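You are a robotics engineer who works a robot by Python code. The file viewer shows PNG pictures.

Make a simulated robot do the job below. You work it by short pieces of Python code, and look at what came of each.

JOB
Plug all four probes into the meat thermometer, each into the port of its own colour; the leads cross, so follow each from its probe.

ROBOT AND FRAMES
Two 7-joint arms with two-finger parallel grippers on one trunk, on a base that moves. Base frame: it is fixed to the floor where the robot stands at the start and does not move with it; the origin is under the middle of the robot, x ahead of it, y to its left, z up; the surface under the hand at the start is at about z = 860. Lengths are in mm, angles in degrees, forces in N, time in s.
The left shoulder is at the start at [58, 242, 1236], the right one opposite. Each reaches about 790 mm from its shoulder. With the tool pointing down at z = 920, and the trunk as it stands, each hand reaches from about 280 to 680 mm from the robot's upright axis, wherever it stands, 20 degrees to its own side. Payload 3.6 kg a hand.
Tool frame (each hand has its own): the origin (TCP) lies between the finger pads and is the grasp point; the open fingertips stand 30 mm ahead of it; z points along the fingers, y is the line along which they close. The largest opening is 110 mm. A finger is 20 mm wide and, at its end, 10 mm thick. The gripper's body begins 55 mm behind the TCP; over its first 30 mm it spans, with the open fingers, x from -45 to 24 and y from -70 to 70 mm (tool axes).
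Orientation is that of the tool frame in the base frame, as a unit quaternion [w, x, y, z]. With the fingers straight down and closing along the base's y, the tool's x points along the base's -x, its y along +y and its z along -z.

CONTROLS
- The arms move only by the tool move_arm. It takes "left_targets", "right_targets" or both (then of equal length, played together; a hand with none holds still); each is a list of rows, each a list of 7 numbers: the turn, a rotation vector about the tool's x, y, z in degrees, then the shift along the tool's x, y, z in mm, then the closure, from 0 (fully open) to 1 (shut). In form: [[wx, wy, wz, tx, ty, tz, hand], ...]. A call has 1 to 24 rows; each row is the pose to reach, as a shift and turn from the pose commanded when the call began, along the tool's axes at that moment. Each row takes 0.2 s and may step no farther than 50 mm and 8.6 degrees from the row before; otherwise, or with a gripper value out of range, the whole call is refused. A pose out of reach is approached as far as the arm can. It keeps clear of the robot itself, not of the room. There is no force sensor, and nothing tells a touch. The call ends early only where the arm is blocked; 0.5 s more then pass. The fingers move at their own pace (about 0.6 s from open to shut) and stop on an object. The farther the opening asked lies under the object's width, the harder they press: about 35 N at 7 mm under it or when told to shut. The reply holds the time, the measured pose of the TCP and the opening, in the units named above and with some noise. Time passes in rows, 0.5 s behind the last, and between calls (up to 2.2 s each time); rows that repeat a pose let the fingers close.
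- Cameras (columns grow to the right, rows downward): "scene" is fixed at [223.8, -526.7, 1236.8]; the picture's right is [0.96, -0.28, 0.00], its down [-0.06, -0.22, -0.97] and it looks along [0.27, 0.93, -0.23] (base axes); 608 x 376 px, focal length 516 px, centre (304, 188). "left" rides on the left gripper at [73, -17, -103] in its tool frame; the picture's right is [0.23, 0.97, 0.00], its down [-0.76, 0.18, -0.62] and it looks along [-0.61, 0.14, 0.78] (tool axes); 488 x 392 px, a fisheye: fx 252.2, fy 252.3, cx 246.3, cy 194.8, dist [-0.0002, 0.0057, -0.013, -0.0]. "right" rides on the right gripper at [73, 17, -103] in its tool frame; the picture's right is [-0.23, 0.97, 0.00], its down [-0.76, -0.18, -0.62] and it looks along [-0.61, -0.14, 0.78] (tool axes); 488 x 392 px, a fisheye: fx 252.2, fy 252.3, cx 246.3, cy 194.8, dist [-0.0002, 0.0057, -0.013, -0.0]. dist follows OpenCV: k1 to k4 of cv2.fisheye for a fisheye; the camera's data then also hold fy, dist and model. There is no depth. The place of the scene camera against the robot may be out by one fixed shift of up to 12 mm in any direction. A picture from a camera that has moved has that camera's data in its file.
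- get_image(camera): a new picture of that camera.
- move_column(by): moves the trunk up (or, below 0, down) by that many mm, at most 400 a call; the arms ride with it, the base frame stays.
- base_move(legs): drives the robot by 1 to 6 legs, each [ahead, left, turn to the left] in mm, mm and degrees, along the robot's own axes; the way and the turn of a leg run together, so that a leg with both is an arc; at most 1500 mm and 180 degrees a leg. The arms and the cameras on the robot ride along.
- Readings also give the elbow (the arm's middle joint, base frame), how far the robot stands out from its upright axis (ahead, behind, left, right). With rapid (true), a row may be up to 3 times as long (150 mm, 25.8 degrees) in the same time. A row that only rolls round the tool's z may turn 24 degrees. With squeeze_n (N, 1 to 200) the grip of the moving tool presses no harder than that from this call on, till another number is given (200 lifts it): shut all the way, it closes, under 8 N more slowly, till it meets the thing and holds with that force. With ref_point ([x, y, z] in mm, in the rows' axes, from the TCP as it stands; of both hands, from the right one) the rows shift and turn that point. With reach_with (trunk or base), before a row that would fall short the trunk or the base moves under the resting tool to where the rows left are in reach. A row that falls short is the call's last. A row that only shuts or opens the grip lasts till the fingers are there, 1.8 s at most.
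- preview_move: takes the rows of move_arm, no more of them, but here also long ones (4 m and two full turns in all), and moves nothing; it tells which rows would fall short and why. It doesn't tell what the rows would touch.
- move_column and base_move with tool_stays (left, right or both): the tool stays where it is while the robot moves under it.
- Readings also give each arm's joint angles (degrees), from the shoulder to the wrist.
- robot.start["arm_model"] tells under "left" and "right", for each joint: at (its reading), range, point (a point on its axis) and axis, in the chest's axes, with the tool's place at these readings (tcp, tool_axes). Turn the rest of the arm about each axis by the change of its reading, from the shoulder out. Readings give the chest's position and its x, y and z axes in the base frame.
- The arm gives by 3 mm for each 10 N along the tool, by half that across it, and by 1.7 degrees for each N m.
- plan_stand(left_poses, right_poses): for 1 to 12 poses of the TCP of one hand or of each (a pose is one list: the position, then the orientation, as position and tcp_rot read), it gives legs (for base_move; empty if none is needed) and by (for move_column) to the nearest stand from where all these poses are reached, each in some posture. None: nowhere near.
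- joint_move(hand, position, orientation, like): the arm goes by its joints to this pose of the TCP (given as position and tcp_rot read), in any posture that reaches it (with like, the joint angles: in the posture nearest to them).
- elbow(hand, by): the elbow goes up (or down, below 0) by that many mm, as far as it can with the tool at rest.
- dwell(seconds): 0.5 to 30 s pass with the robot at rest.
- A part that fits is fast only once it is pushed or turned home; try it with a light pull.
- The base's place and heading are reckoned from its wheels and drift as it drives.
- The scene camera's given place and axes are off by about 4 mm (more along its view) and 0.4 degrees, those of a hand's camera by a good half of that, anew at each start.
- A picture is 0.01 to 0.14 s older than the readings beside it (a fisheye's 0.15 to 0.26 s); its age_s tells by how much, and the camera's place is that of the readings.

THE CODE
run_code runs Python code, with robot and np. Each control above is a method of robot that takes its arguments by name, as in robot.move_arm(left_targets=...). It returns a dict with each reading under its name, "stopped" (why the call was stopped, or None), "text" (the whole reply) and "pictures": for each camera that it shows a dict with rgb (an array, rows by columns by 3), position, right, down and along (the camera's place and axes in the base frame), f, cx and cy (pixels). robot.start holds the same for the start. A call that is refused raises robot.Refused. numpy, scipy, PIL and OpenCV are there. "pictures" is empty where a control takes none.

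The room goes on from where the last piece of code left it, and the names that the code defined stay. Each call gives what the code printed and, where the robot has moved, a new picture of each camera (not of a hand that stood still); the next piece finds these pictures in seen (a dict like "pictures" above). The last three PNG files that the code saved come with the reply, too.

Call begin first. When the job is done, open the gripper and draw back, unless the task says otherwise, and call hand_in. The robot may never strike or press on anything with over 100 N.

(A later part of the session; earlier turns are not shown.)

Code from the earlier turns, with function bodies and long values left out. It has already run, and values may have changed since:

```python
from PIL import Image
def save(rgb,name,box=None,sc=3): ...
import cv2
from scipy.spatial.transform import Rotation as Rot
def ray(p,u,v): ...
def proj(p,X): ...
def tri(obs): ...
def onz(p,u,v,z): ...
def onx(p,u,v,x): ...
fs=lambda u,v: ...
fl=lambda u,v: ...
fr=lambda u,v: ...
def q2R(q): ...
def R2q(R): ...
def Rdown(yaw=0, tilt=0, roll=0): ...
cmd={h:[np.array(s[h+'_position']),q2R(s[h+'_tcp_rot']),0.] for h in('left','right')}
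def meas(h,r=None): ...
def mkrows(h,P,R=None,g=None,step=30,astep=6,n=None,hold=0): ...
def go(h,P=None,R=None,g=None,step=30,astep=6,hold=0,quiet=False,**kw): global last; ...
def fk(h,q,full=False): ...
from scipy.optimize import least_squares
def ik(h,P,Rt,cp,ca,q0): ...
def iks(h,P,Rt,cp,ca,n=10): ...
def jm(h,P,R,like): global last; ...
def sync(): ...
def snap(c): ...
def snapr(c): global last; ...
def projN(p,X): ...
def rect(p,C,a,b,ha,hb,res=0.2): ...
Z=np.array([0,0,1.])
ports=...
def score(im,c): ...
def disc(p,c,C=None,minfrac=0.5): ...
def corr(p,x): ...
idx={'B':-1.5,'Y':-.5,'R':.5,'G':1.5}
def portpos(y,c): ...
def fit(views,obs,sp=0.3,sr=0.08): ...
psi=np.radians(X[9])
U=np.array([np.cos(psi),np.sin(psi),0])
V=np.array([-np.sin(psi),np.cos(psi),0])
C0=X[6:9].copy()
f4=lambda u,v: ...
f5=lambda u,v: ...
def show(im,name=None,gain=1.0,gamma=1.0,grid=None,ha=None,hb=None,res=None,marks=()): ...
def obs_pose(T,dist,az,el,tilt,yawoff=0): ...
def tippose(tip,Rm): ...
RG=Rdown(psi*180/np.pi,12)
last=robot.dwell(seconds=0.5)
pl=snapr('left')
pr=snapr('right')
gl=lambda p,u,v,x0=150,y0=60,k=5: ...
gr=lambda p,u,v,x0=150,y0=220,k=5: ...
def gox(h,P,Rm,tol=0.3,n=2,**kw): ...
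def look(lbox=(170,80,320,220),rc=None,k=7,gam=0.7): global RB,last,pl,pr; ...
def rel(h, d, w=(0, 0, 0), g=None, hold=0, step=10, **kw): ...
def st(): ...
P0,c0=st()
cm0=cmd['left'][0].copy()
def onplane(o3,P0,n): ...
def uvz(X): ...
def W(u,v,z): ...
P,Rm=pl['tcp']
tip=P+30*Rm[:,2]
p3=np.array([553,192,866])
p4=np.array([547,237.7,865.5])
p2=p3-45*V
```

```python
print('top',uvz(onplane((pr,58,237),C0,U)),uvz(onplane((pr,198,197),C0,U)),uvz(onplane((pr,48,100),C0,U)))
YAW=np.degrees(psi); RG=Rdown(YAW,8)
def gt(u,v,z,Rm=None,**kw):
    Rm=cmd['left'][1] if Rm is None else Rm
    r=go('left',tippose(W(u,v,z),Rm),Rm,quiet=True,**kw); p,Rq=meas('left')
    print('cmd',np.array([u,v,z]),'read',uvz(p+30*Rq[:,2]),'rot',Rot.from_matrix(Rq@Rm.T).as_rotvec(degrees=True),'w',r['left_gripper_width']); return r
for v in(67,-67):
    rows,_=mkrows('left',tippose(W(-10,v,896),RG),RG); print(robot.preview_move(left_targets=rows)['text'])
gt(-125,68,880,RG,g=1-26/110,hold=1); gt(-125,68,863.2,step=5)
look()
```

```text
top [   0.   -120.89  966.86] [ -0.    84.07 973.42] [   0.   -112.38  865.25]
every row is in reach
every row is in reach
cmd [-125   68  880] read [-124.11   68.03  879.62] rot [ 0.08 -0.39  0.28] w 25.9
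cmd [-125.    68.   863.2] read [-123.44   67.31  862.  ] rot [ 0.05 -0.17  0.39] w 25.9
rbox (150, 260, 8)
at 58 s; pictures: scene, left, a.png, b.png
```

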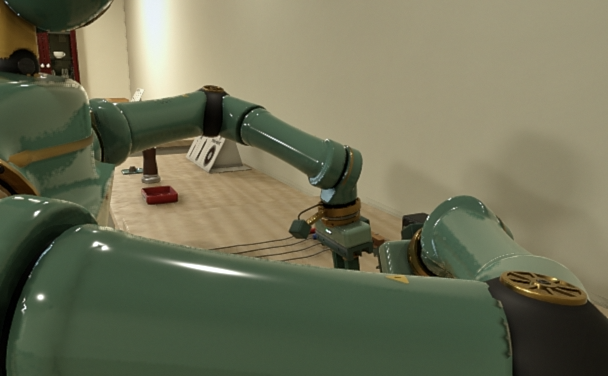

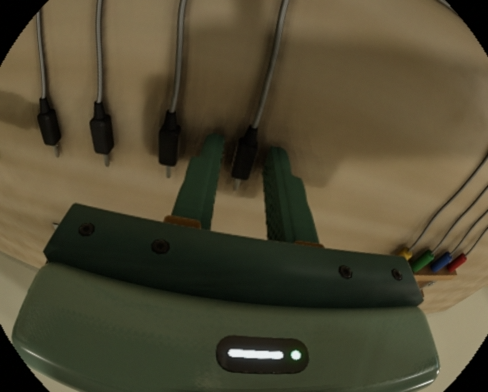

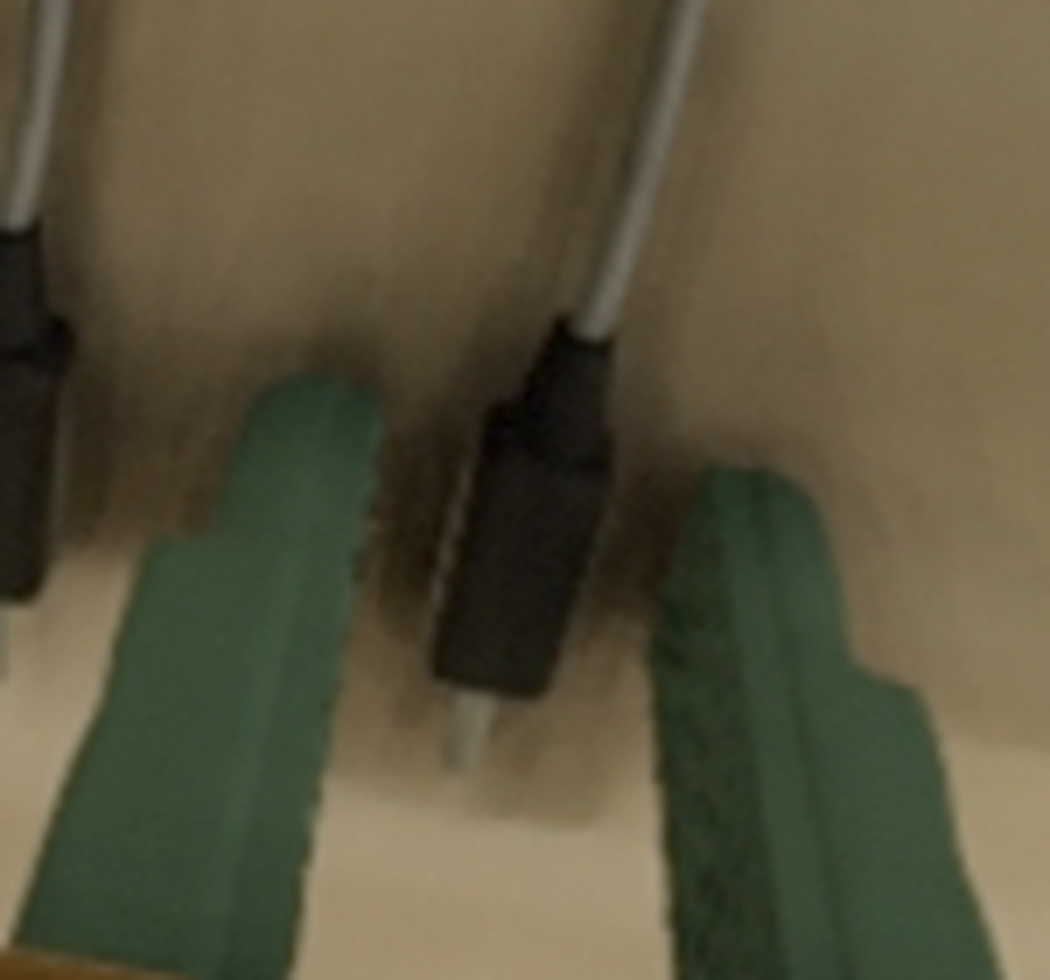

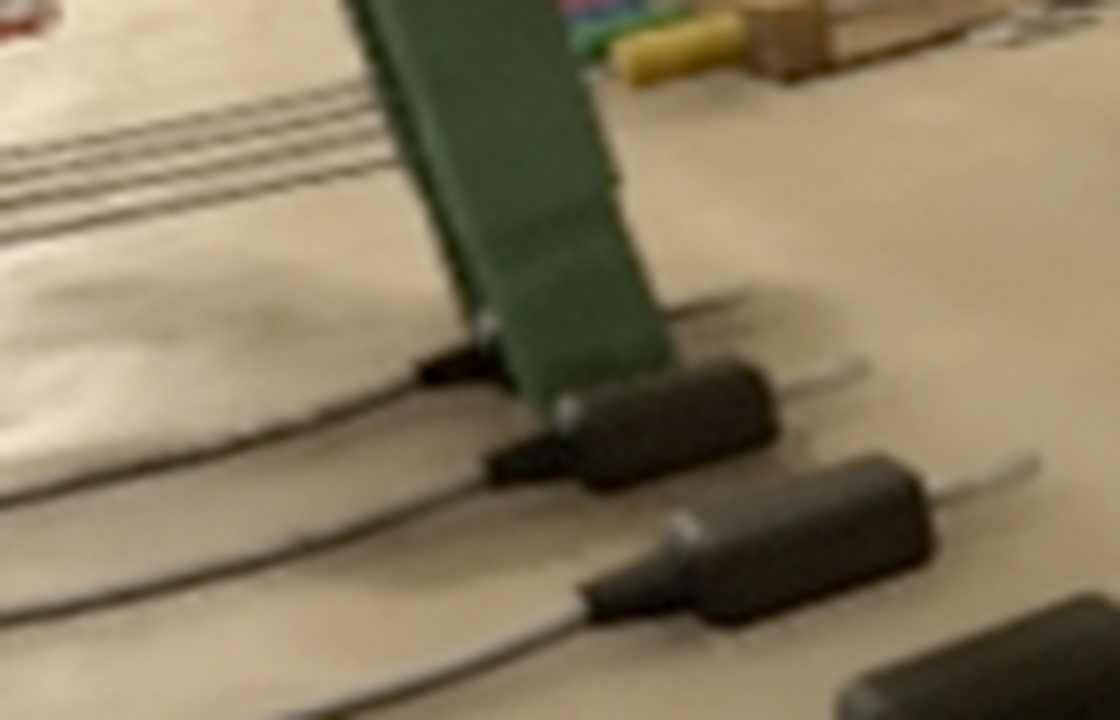

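```python
REFGRASP=pl
rel('left',(0,0,0),g=1.0,squeeze_n=7); print(last['left_gripper_width'])
rel('left',(0,0,0),g=1.0,hold=2,squeeze_n=200); print(last['left_gripper_width'])
gt(-125,68,893,step=8)
look()
```

```text
11.4
10.8
cmd [-125   68  893] read [-125.19   67.73  892.7 ] rot [-0.05 -0.18  0.27] w 10.8
rbox (143, 235, 8)
at 62 s; pictures: scene, left, a.png, b.png
```

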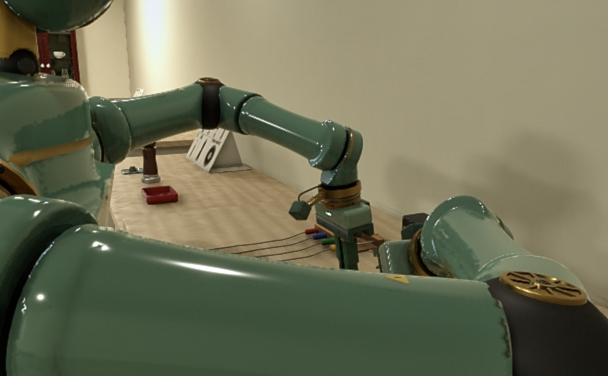

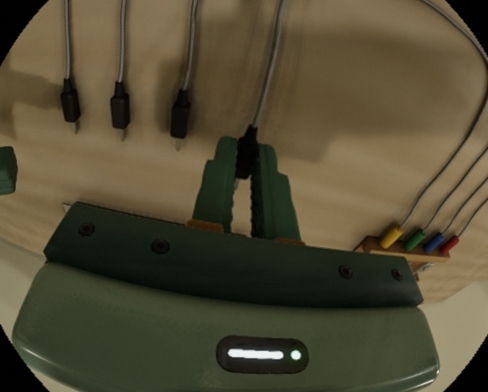

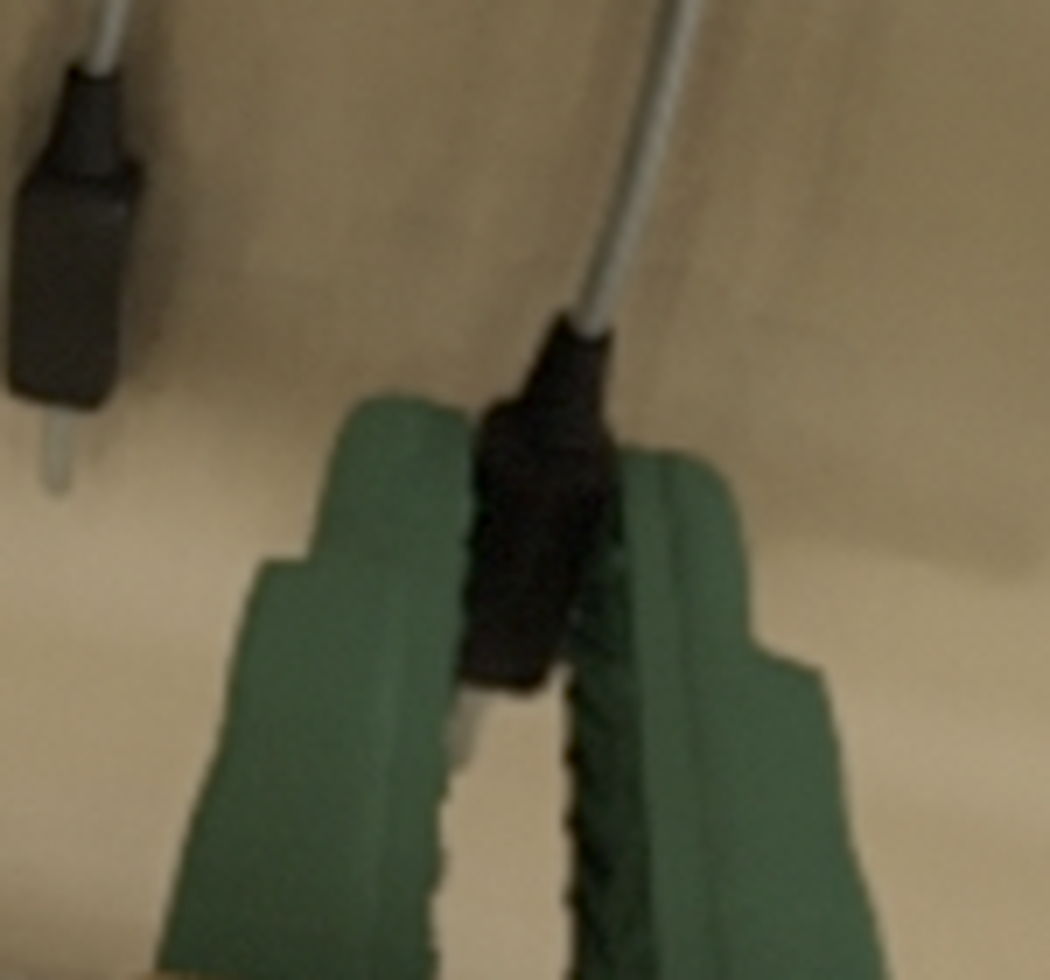

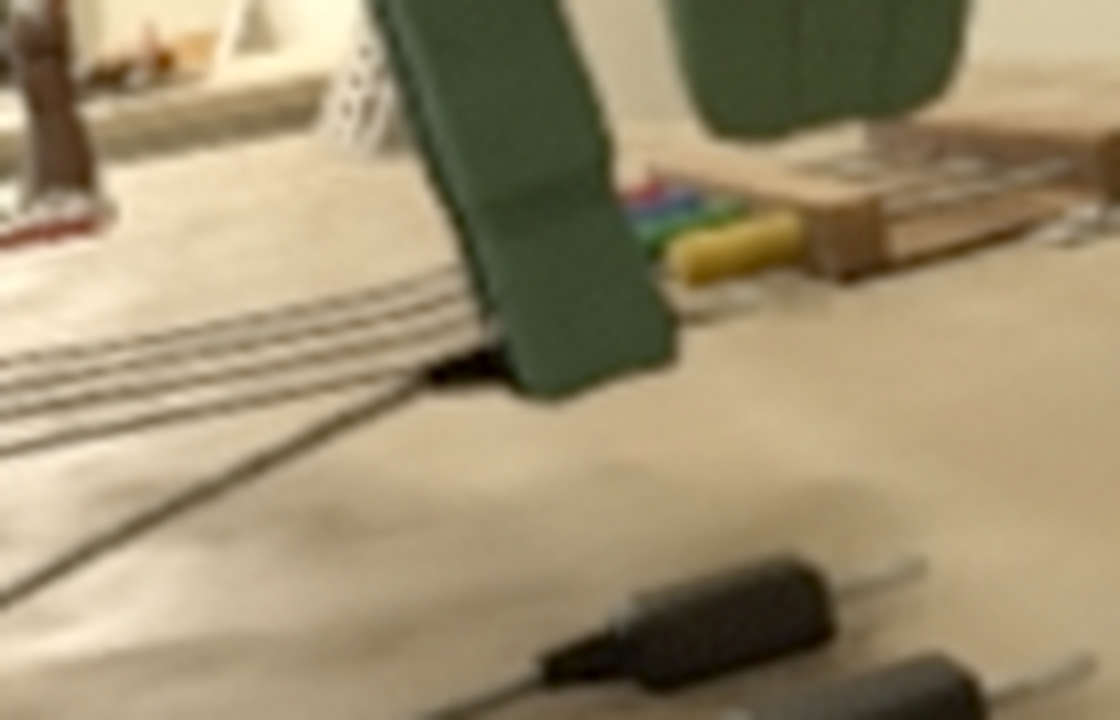

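```python
gt(-41,67.5,896.5,step=12)
P,Rm,cam=obs_pose(W(0,67,899),262,27,16,58,8); print(uvz(P),uvz(P+30*Rm[:,2]),uvz(cam))
for x in(-45,24):
    for y in(-70,70): print(uvz(P+Rm@[x,y,-55]))
go('right',P,Rm,step=15)
look(rc=W(-5,67,899))
```

```text
cmd [-41.   67.5 896.5] read [-39.8   68.15 895.5 ] rot [ 0.05 -0.17  0.39] w 10.8
[-57.23 -43.77 978.54] [-48.95 -19.71 962.65] [-114.34 -157.4   971.22]
[   1.53  -88.11 1045.85]
[-130.84  -42.53 1045.85]
[ -10.37 -122.68  987.34]
[-142.74  -77.11  987.34]
right at [600.6 134.2 978.8] err [-0.15  0.16  0.26] rot err [-0.04  0.29 -0.16] w 0.0 t 65.8
rbox (183, 245, 8)
at 66 s; pictures: scene, right, left, a.png, b.png
```

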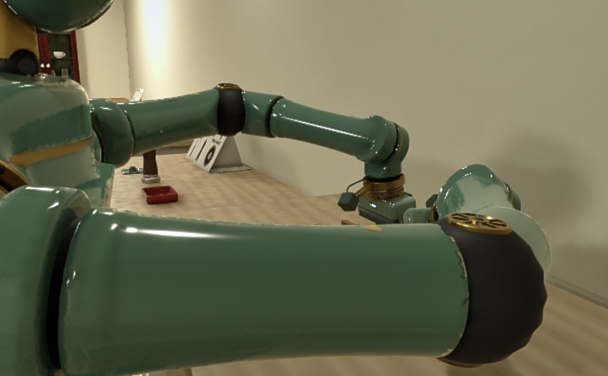

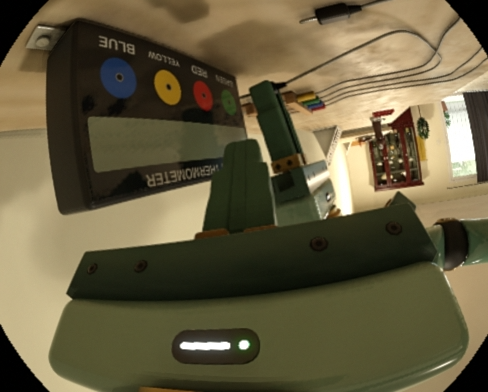

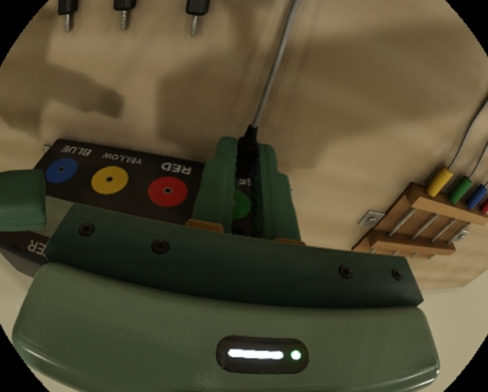

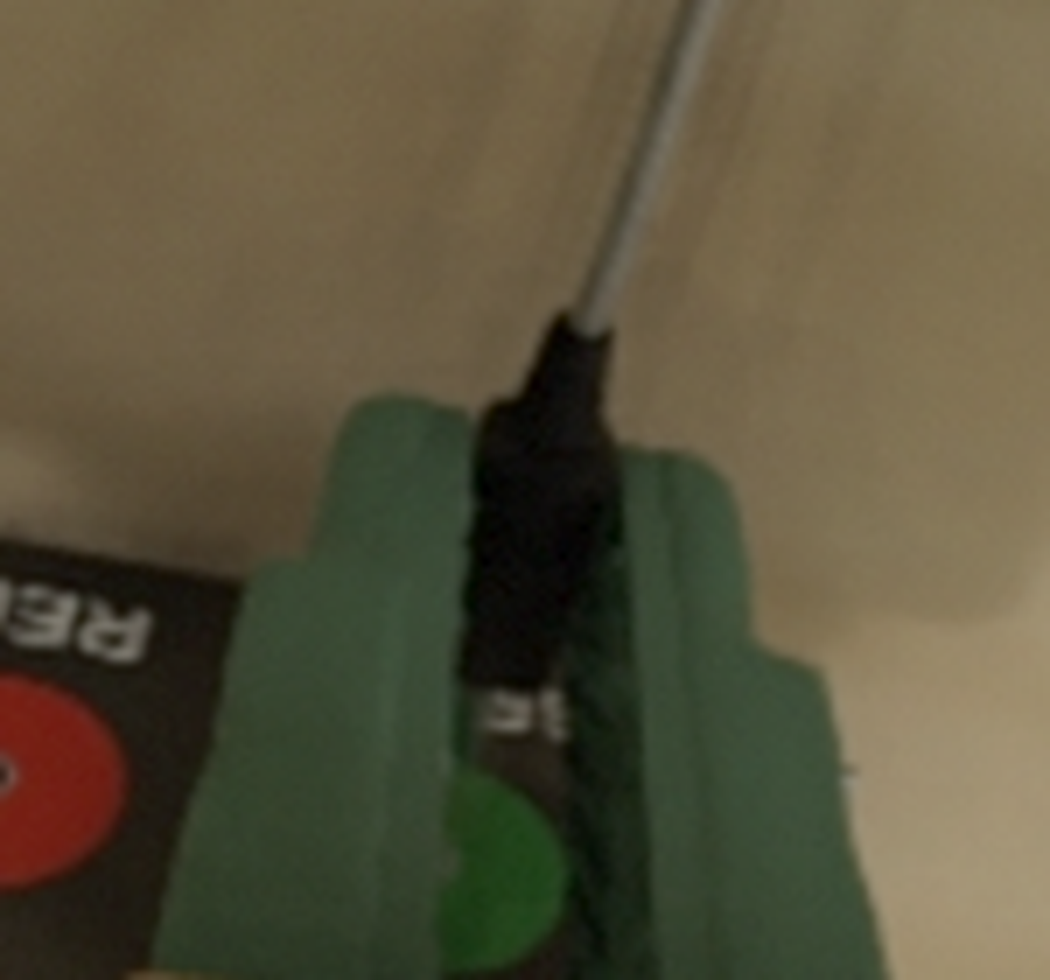

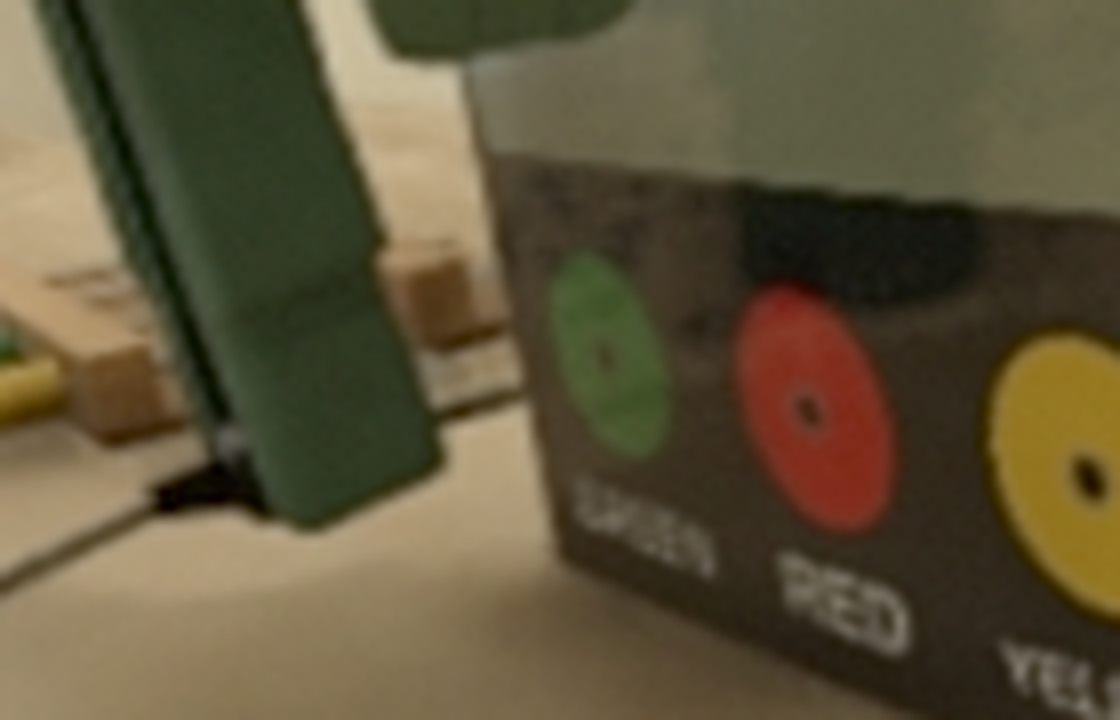

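```python
PZ=899.0
for c in 'BYRG': ports[c]=W(0,45*idx[c],PZ)
def locate(p,verbose=True,minq=0.6):
    q=p;ob=[]
    for it in range(2):
        ob=[]
        for c in 'BYRG':
            try: d=disc(q,c)
            except Exception as e: d=None
            if d and d[2]>minq and 13.2<d[1]<15 and np.linalg.norm(d[3]-ports[c])<8: ob.append((c,d[0],d[2]))
        if not ob: print('no discs'); return p
        f=lambda x:np.r_[np.concatenate([(projN(corr(p,x),ports[c])-uv)/(0.08 if w>0.9 else 0.25) for c,uv,w in ob]),x[:3]/0.35,x[3:]/2]
        r=least_squares(f,np.zeros(6)); q=corr(p,r.x)
    if verbose: print('discs',[(c,round(float(w),2)) for c,_,w in ob],'delta',r.x,'res',np.abs(r.fun[:-6]).max().round(2))
    return q
def avg(c,n=4):
    p=snapr(c); a=[p['rgb'].astype(float)]+[snap(c)['rgb'].astype(float) for _ in range(n-1)]
    p['rgb']=np.mean(a,0); return p
def inspect(c,take=True,zp=None,gam=0.65):
    global pl,pr,ql,qr,last
    if take:
        last=robot.dwell(seconds=0.5); pl=avg('left');pr=avg('right')
    ql=locate(pl);qr=locate(pr)
    Cc=ports[c]-22*U
    im,_,_=rect(qr,Cc,U,-Z,36,16,0.06); a=show(im,None,1.1,gam,2,36,16,0.06,marks=[(22-k,0) for k in range(0,56,5)])
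    im,_,_=rect(ql,Cc+Z*(zp or 0),U,-V,36,12,0.06); b=show(im,None,1.3,gam*0.8,2,36,12,0.06,marks=[(22-k,0) for k in range(0,56,5)])
    Image.fromarray(np.vstack([a,b])).save('a.png')
inspect('G')
tipuv=(170+460.5/7-.5,80+772.5/7-.5); rearuv=(170+588.5/7-.5,80+325.5/7-.5)
for nm,a,b in[('tip',tipuv,(530,392)),('rear',rearuv,(152,500))]:
    Xp,e=tri([(ql,*a),gr(qr,*b,*RB)]); print(nm,uvz(Xp)-uvz(ports['G']),e)
```

```text
discs [('B', 1.0), ('Y', 1.0), ('R', 1.0)] delta [-0.04 -0.14 -0.    1.42  1.    0.26] res 0.62
discs [('B', 1.0), ('Y', 1.0), ('R', 1.0), ('G', 1.0)] delta [ 0.02 -0.1  -0.01  1.89  0.89 -1.46] res 0.95
tip [-11.25   1.22  -1.57] [0.02 0.02]
rear [-62.54   0.72  -0.21] [0.4 0.4]
at 67 s; pictures: scene, a.png
```

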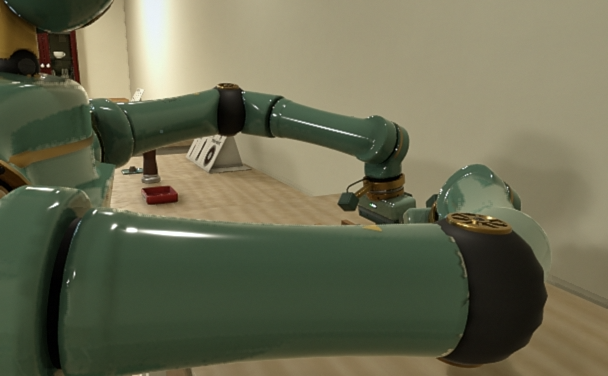

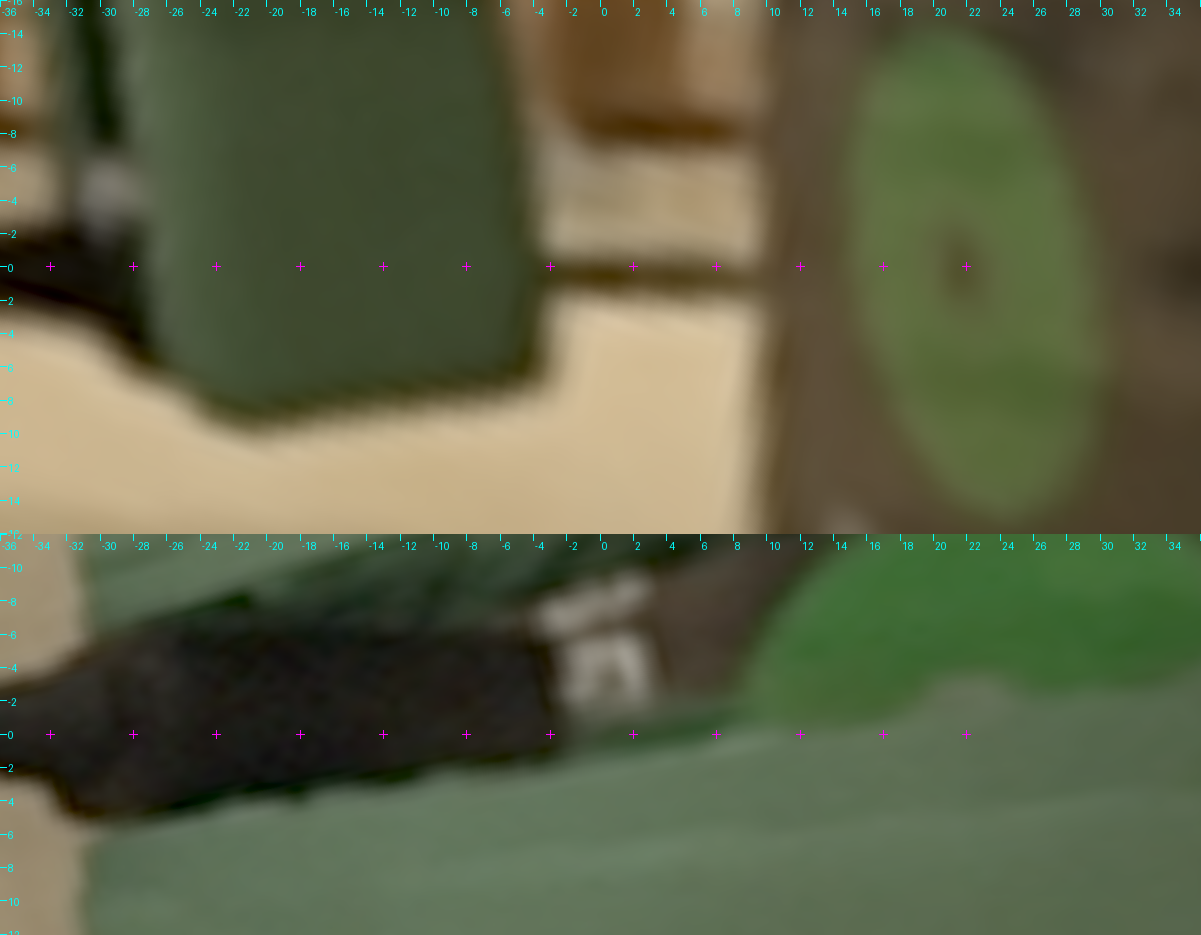

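```python
def camM(q): return np.stack([q['right'],q['down'],q['along']],1)
tipuv=(170+455.5/7-.5,80+767.5/7-.5)
Xp,e=tri([(ql,*tipuv),gr(qr,530,392,*RB)]); print(uvz(Xp)-uvz(ports['G']))
TIPC=camM(ql).T@(Xp-ql['position']); print(TIPC)
def tipnow(c): 
    Xp=ql['position']+camM(ql)@TIPC; d=uvz(Xp)-uvz(ports[c]); print('tip rel',d); return d
def cur(): return uvz(cmd['left'][0]+30*cmd['left'][1][:,2])
def nud(du,dv,dz,**kw): return gt(*(cur()+[du,dv,dz]),**kw)
nud(7,-0.8,1.3,step=3)
inspect('G'); tipnow('G')
```

```text
[-11.65   0.61  -1.48]
[ -7.91  -3.62 168.88]
cmd [-34.   66.7 897.8] read [-32.32  66.7  897.7 ] rot [-0.05 -0.18  0.27] w 10.8
discs [('B', 1.0), ('Y', 1.0), ('R', 1.0)] delta [ 0.03 -0.09  0.04  1.76  0.17  1.74] res 0.94
discs [('B', 1.0), ('Y', 1.0), ('R', 1.0), ('G', 0.94)] delta [-0.02 -0.05  0.02  1.56  0.74 -1.38] res 0.95
tip rel [-4.4  -0.21  0.58]
at 68 s; pictures: scene, left, a.png
```

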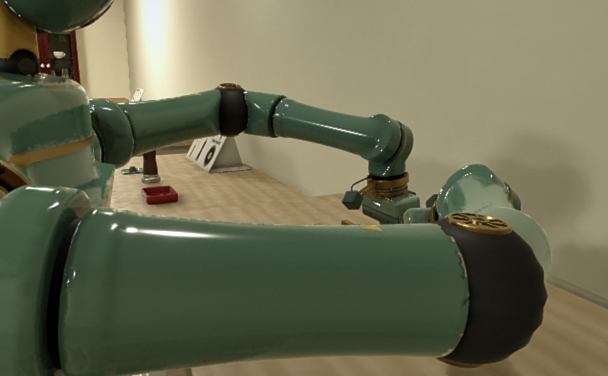

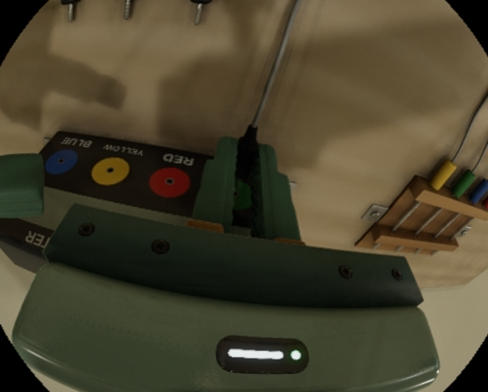

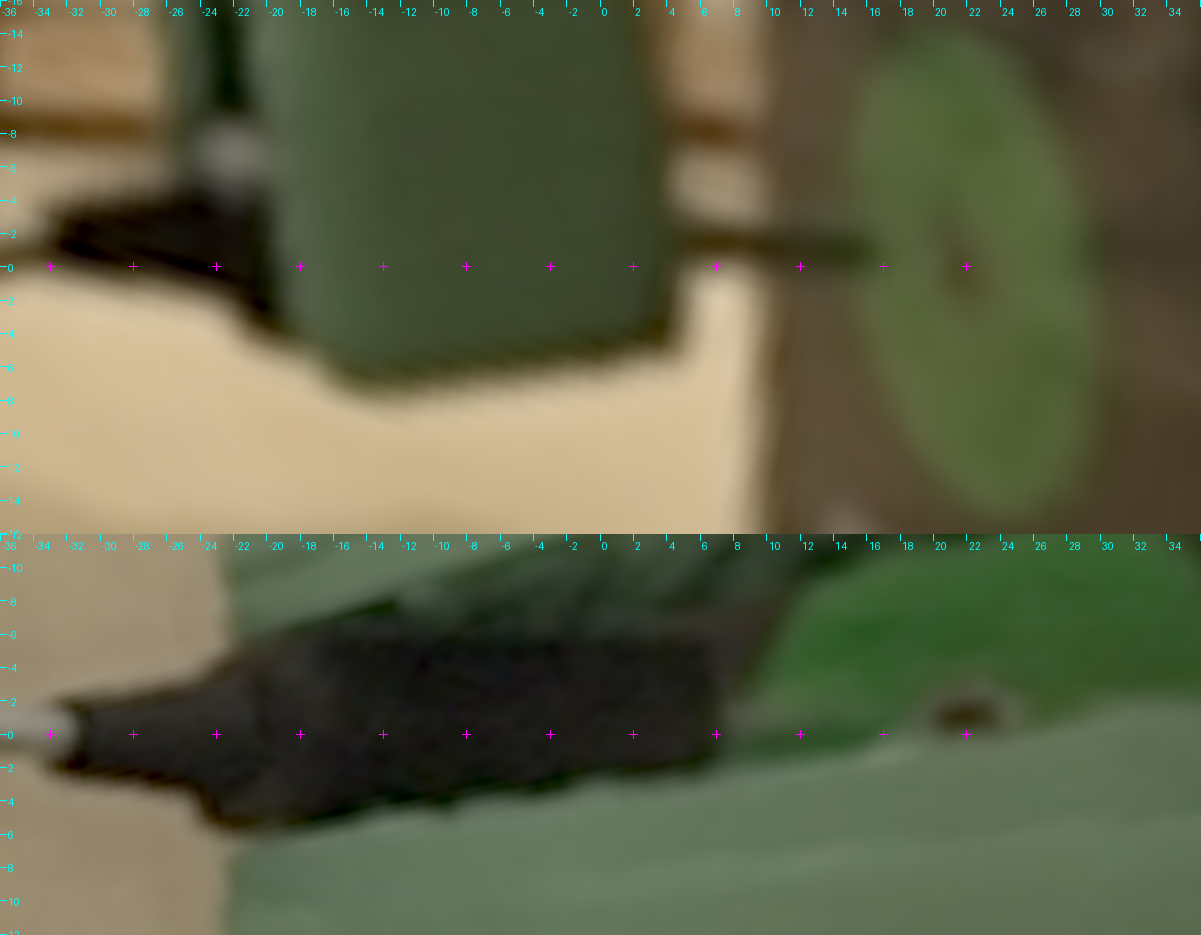

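```python
nud(3.2,0.1,-0.7,step=2)
inspect('G'); tipnow('G')
```

```text
cmd [-30.8  66.8 897.1] read [-29.1   67.22 895.5 ] rot [-0.06 -0.18  0.39] w 10.8
discs [('B', 1.0), ('Y', 1.0), ('R', 1.0)] delta [ 0.03 -0.18  0.04  1.44  0.29  1.25] res 0.87
discs [('B', 1.0), ('Y', 1.0), ('R', 1.0), ('G', 0.96)] delta [-0.03 -0.07  0.03  1.6   0.71 -1.42] res 0.98
tip rel [-1.1   0.22 -0.38]
at 69 s; pictures: scene, left, a.png
```

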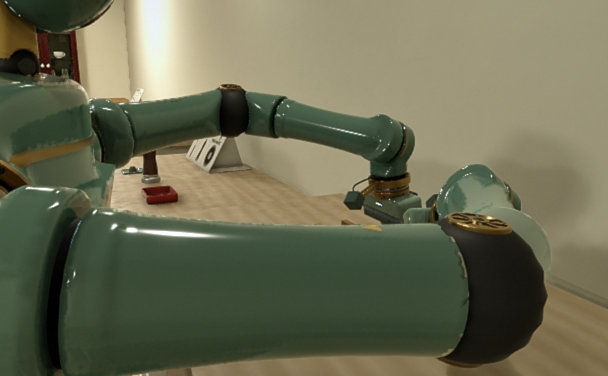

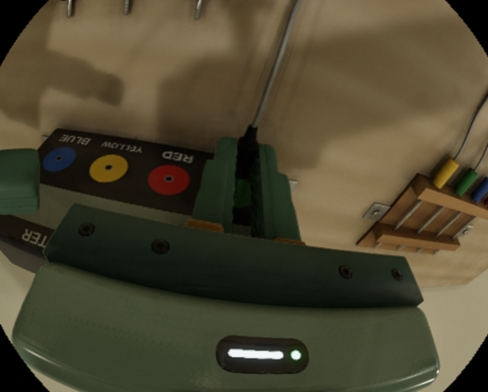

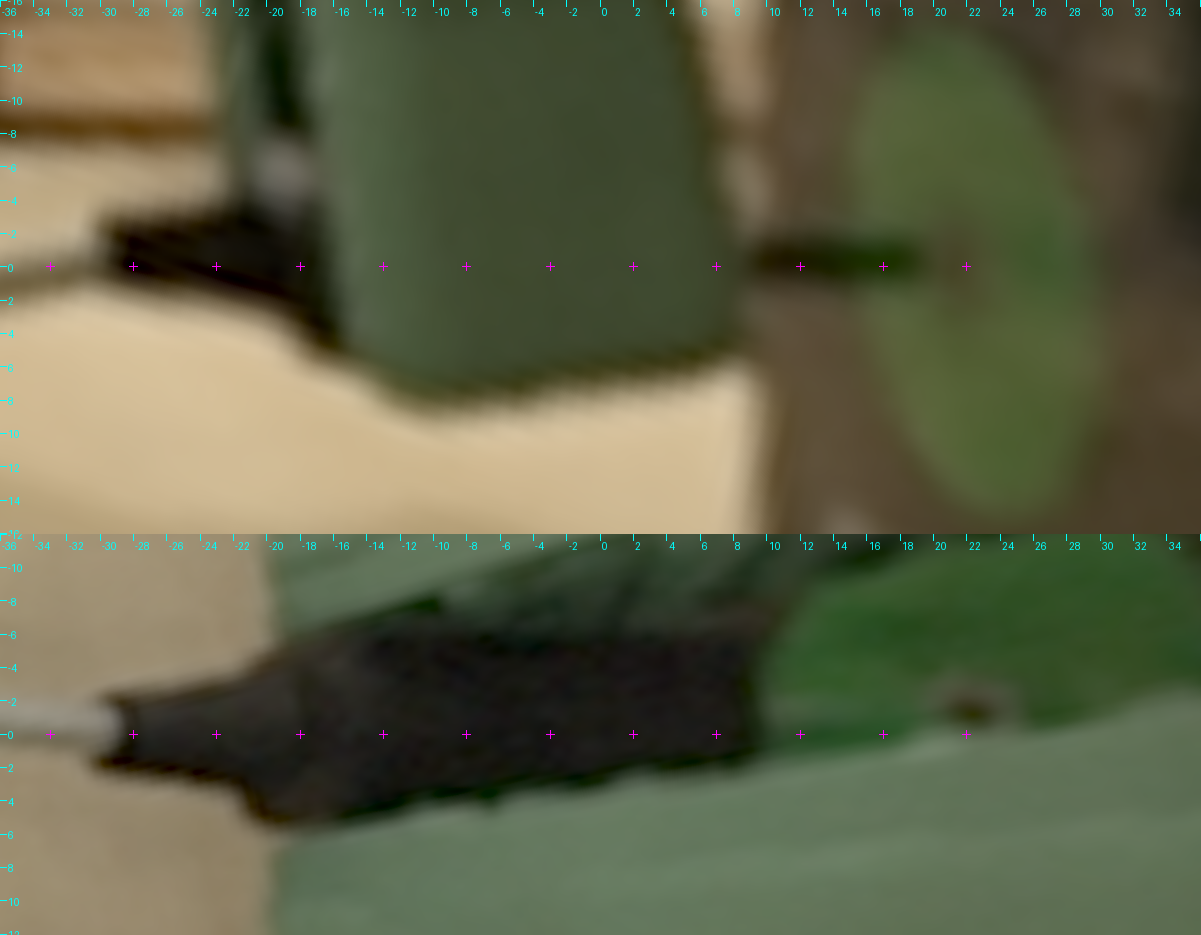

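```python
nud(5,0,0,step=1.5)
inspect('G'); tipnow('G')
```

```text
cmd [-25.8  66.8 897.1] read [-25.35  67.94 897.2 ] rot [-0.06 -0.18  0.39] w 10.8
discs [('B', 1.0), ('Y', 1.0), ('R', 1.0)] delta [-0.06 -0.19 -0.02  1.05  1.29  1.43] res 0.88
discs [('B', 1.0), ('Y', 1.0), ('R', 1.0)] delta [-0.08  0.14  0.09  0.84  0.47 -1.34] res 0.74
tip rel [ 3.35  0.38 -0.75]
at 71 s; pictures: scene, left, a.png
```

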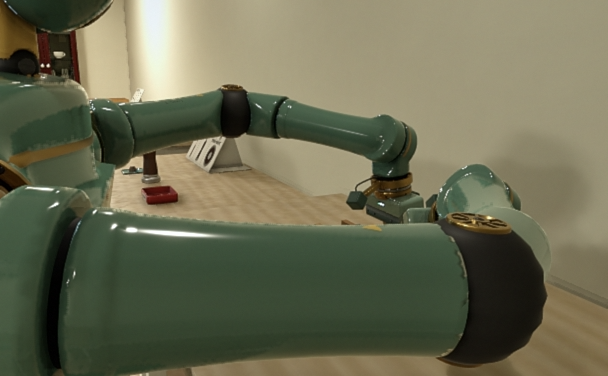

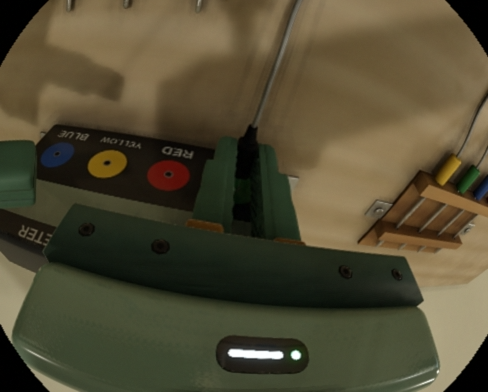

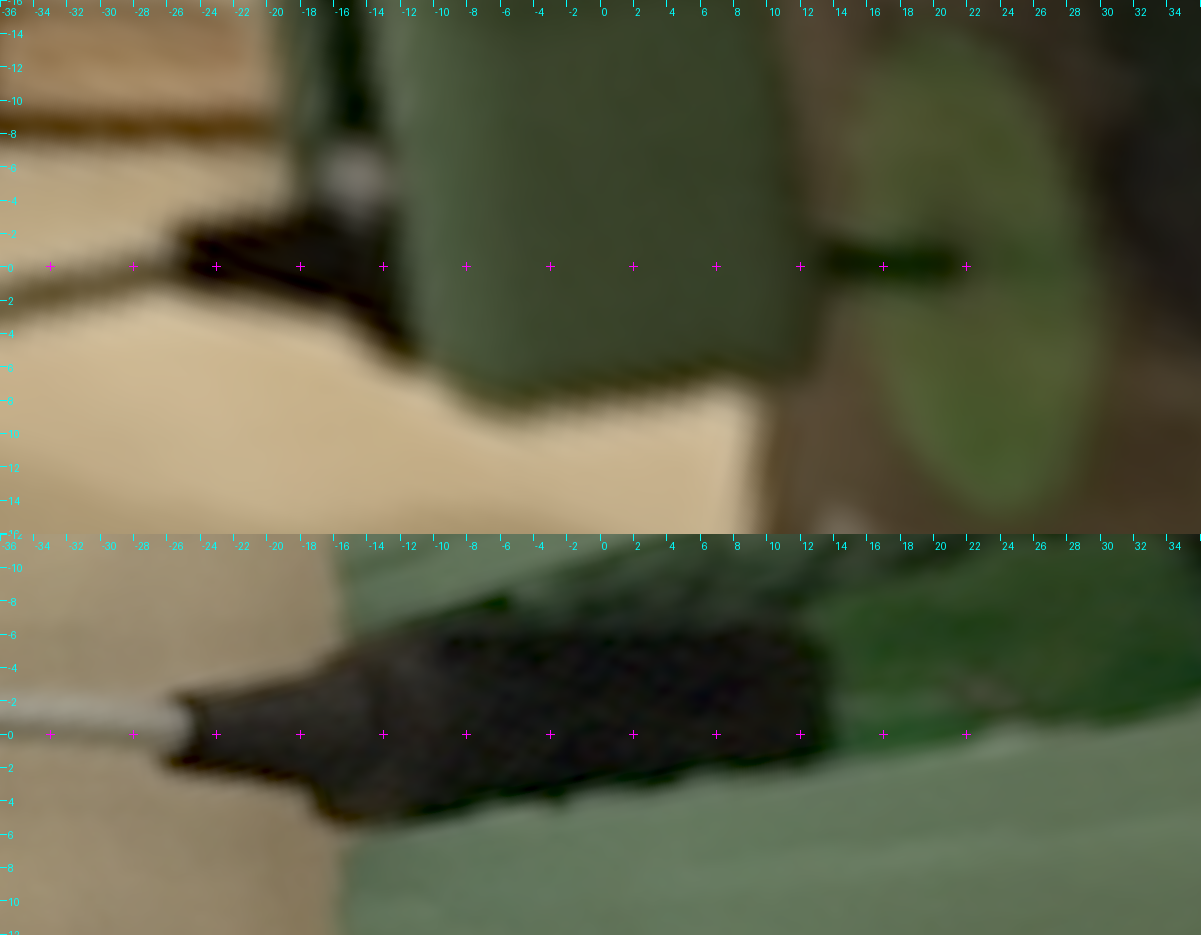

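```python
def rearpix(p):
    # template shift of the plug's rear against the reference in-hand picture
    a=cv2.resize(np.asarray(p['rgb'],np.float32).mean(2)[112:146,238:268],None,fx=8,fy=8,interpolation=cv2.INTER_CUBIC)
    t=cv2.resize(np.asarray(INH['rgb'],np.float32).mean(2)[120:136,245:261],None,fx=8,fy=8,interpolation=cv2.INTER_CUBIC)
    m=cv2.matchTemplate(a,t,cv2.TM_CCOEFF_NORMED); j,i=np.unravel_index(m.argmax(),m.shape)
    return np.array([i/8-7,j/8-8]),round(float(m.max()),2)
INH=pl
def push(c,du,dv=0,dz=0):
    global pl,ql,last
    nud(du,dv,dz,step=1.5); last2=robot.dwell(seconds=0.5); pl=avg('left',2); ql=locate(pl,False); d=tipnow(c)
    print('   lag',round(cur()[0]+OFF-d[0],2),'slip px',rearpix(pl)); return d
OFF=29.6
for i in range(4):
    d=push('G',3,-0.1,0.1)
    if cur()[0]+OFF-d[0]>3: break
inspect('G')
```

```text
cmd [-22.8  66.7 897.2] read [-22.86  67.2  896.29] rot [0.03 0.06 0.39] w 10.8
tip rel [ 5.21  0.33 -0.83]
   lag 1.59 slip px (array([0., 0.]), 1.0)
cmd [-19.8  66.6 897.3] read [-20.05  67.27 895.8 ] rot [ 0.03 -0.05  0.51] w 10.8
tip rel [ 8.94  0.29 -1.02]
   lag 0.86 slip px (array([-0.12,  0.12]), 1.0)
cmd [-16.8  66.5 897.4] read [-18.11  66.67 896.27] rot [0.24 0.31 0.53] w 10.8
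tip rel [10.05  0.27 -1.02]
   lag 2.75 slip px (array([-0.12,  0.  ]), 0.99)
cmd [-13.8  66.4 897.5] read [-16.38  67.07 896.36] rot [0.01 0.41 0.39] w 10.8
tip rel [13.01  0.27 -1.07]
   lag 2.79 slip px (array([-0.12,  0.12]), 0.99)
discs [('B', 1.0), ('Y', 1.0), ('R', 1.0)] delta [ 0.02 -0.18 -0.02  1.13  0.36  1.56] res 0.88
discs [('B', 1.0), ('Y', 1.0), ('R', 1.0)] delta [-0.1  -0.02  0.16  1.08 -0.6  -1.51] res 0.61
at 77 s; pictures: scene, left, a.png
```

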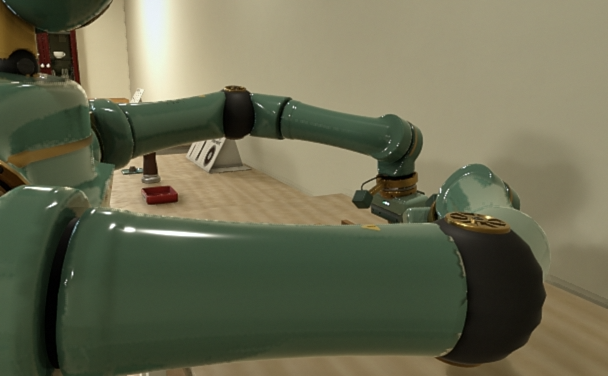

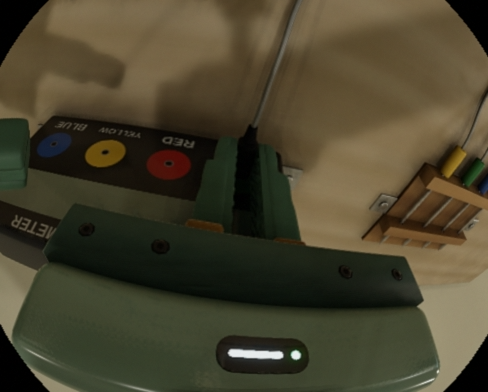

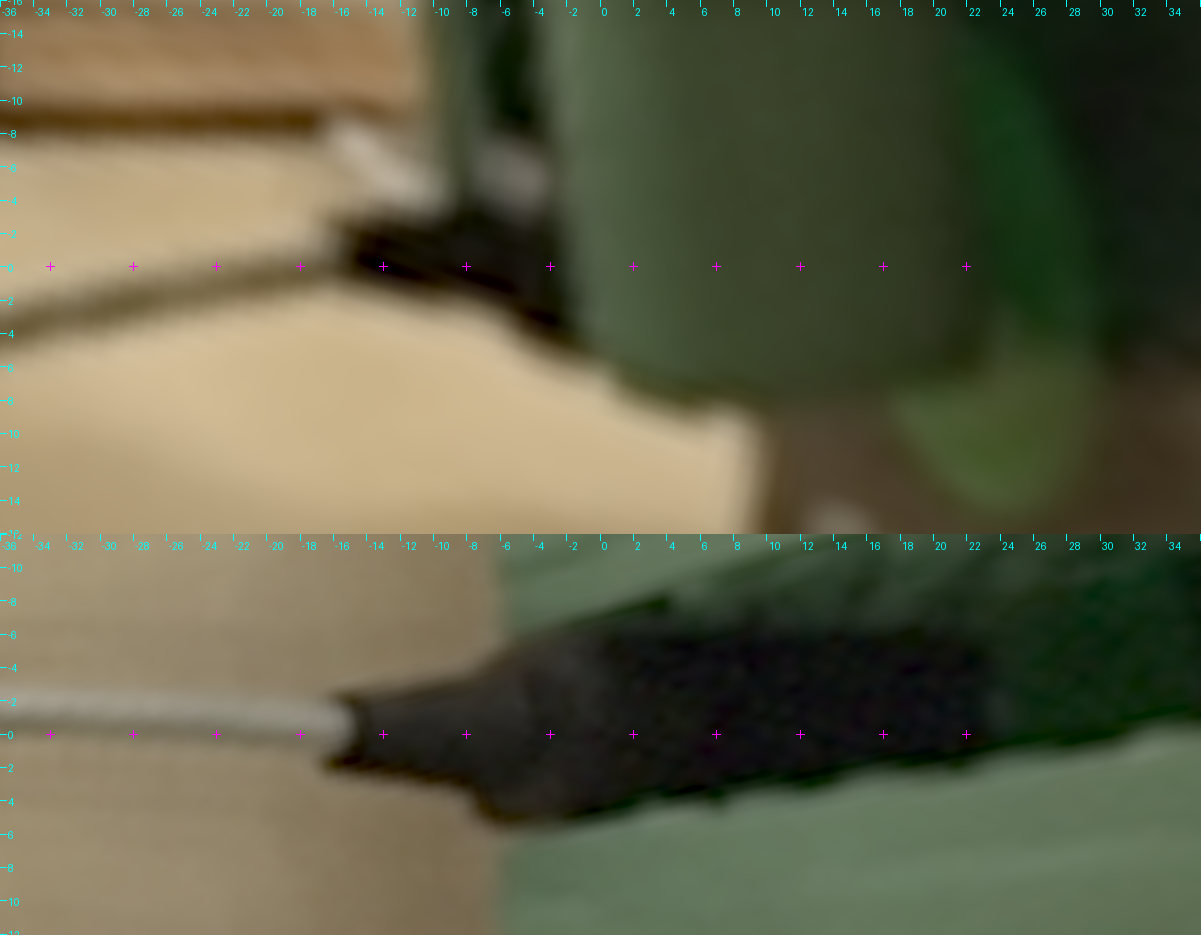

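```python
for i in range(4):
    d=push('G',1.5,0,0.1)
    if cur()[0]+OFF-d[0]>5 or last['stopped']: break
inspect('G')
```

```text
cmd [-12.3  66.4 897.6] read [-14.66  67.92 896.27] rot [0.02 0.29 0.4 ] w 10.8
tip rel [14.07  0.28 -1.1 ]
   lag 3.23 slip px (array([-0.12,  0.  ]), 0.99)
cmd [-10.8  66.4 897.7] read [-13.55  66.12 896.26] rot [0.01 0.53 0.27] w 10.8
tip rel [14.94  0.35 -0.88]
   lag 3.86 slip px (array([-0.12,  0.  ]), 0.98)
cmd [ -9.3  66.4 897.8] read [-13.62  66.02 896.25] rot [-0.01  0.64  0.39] w 10.8
tip rel [14.98  0.33 -0.9 ]
   lag 5.32 slip px (array([-0.12,  0.  ]), 0.98)
discs [('B', 1.0), ('Y', 1.0), ('R', 1.0)] delta [ 0.03 -0.18  0.13  1.88  0.14  1.26] res 0.91
discs [('B', 1.0), ('Y', 1.0), ('R', 1.0)] delta [-0.08 -0.01  0.14  1.07 -0.54 -1.39] res 0.53
at 80 s; pictures: scene, a.png
```

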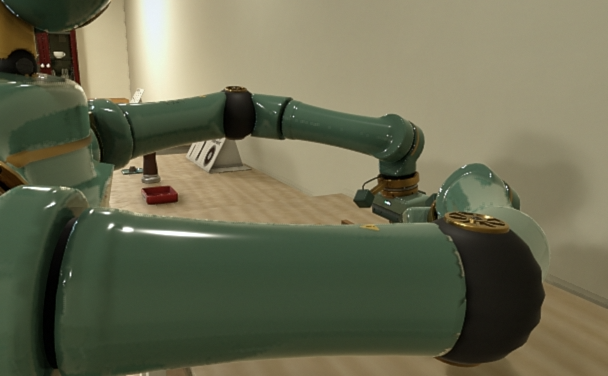

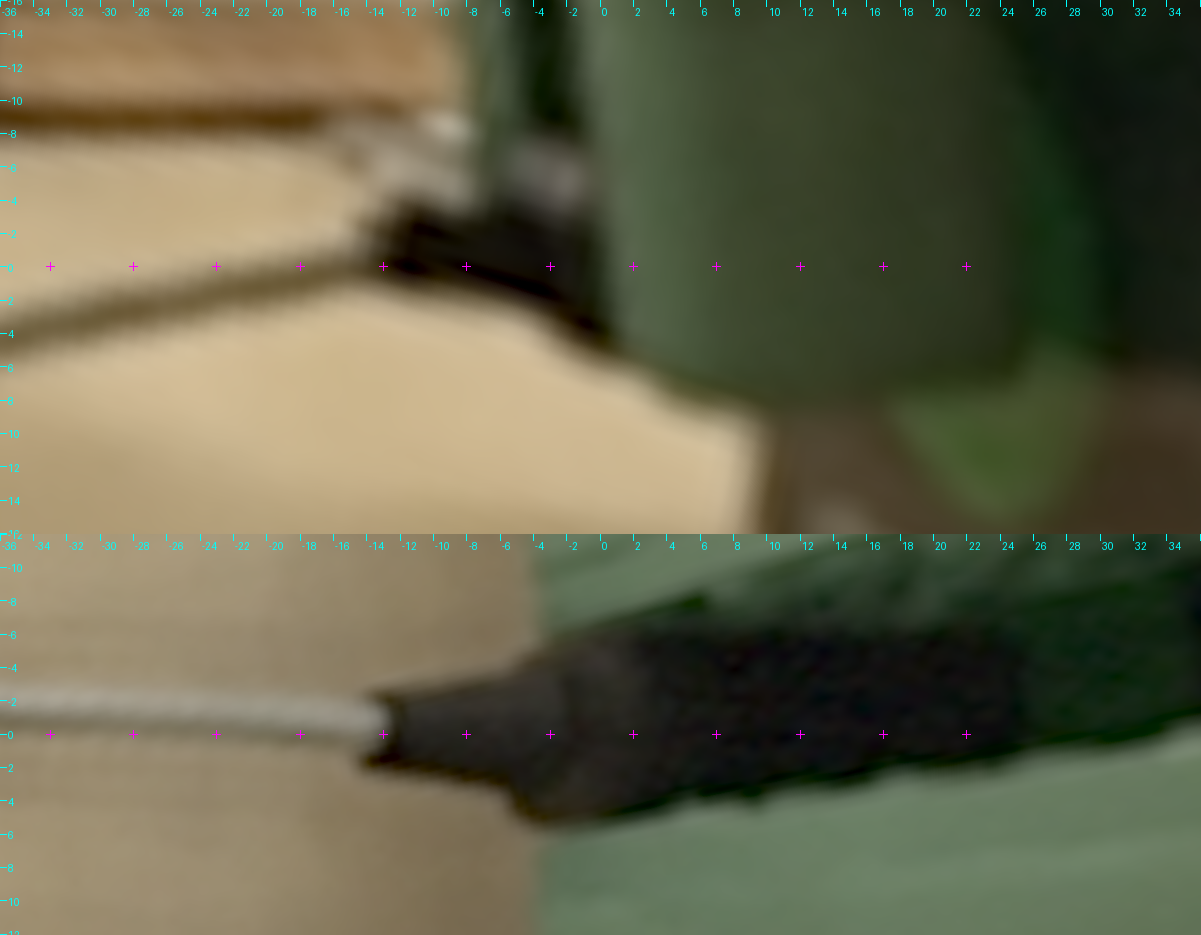

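```python
d=push('G',1.5,0,0)
d=push('G',-6.5,0,0)
print(cur())
```

```text
cmd [ -7.8  66.4 897.8] read [-13.98  67.08 897.13] rot [-0.03  0.87  0.39] w 10.8
tip rel [15.1  0.3 -1.1]
   lag 6.7 slip px (array([-0.25,  0.12]), 0.98)
cmd [-14.3  66.4 897.8] read [-13.77  67.05 896.89] rot [0.14 0.07 0.52] w 10.8
tip rel [15.23  0.27 -1.04]
   lag 0.07 slip px (array([-0.12,  0.12]), 0.98)
[-14.3  66.4 897.8]
at 83 s; pictures: scene
```

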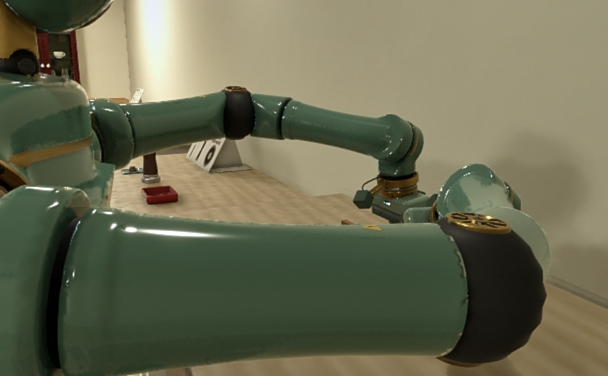

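```python
d=push('G',-1.5,0,0)
d=push('G',1.5,0,0)
rel('left',(0,0,0),g=1-24/110,hold=2); print(last['left_gripper_width'])
nud(-4,0,22,step=6); nud(-25,0,10,step=10)
inspect('G')
save(255*(pr['rgb'][::-1,::-1]/255)**0.7,'b.png',(170,230,400,380),5)
```

```text
cmd [-15.8  66.4 897.8] read [-13.92  67.01 896.8 ] rot [ 0.04 -0.05  0.39] w 10.8
tip rel [15.13  0.31 -0.91]
   lag -1.33 slip px (array([-0.25,  0.12]), 0.98)
cmd [-14.3  66.4 897.8] read [-13.76  66.93 896.8 ] rot [-0.06 -0.18  0.39] w 10.8
tip rel [15.03  0.34 -0.8 ]
   lag 0.27 slip px (array([-0.25,  0.  ]), 0.97)
23.5
cmd [-18.3  66.4 919.8] read [-15.71  66.52 917.6 ] rot [-0.07 -0.06  0.39] w 23.5
cmd [-43.3  66.4 929.8] read [-41.87  68.41 928.3 ] rot [-0.06 -0.18  0.39] w 23.5
discs [('Y', 1.0), ('R', 0.74)] delta [-0.01  0.08 -0.02  0.53  0.09  0.44] res 0.06
discs [('B', 1.0), ('Y', 1.0), ('R', 1.0), ('G', 0.62)] delta [ 0.06 -0.04  0.08  2.04 -0.33 -1.64] res 0.87
at 89 s; pictures: scene, left, a.png, b.png
```

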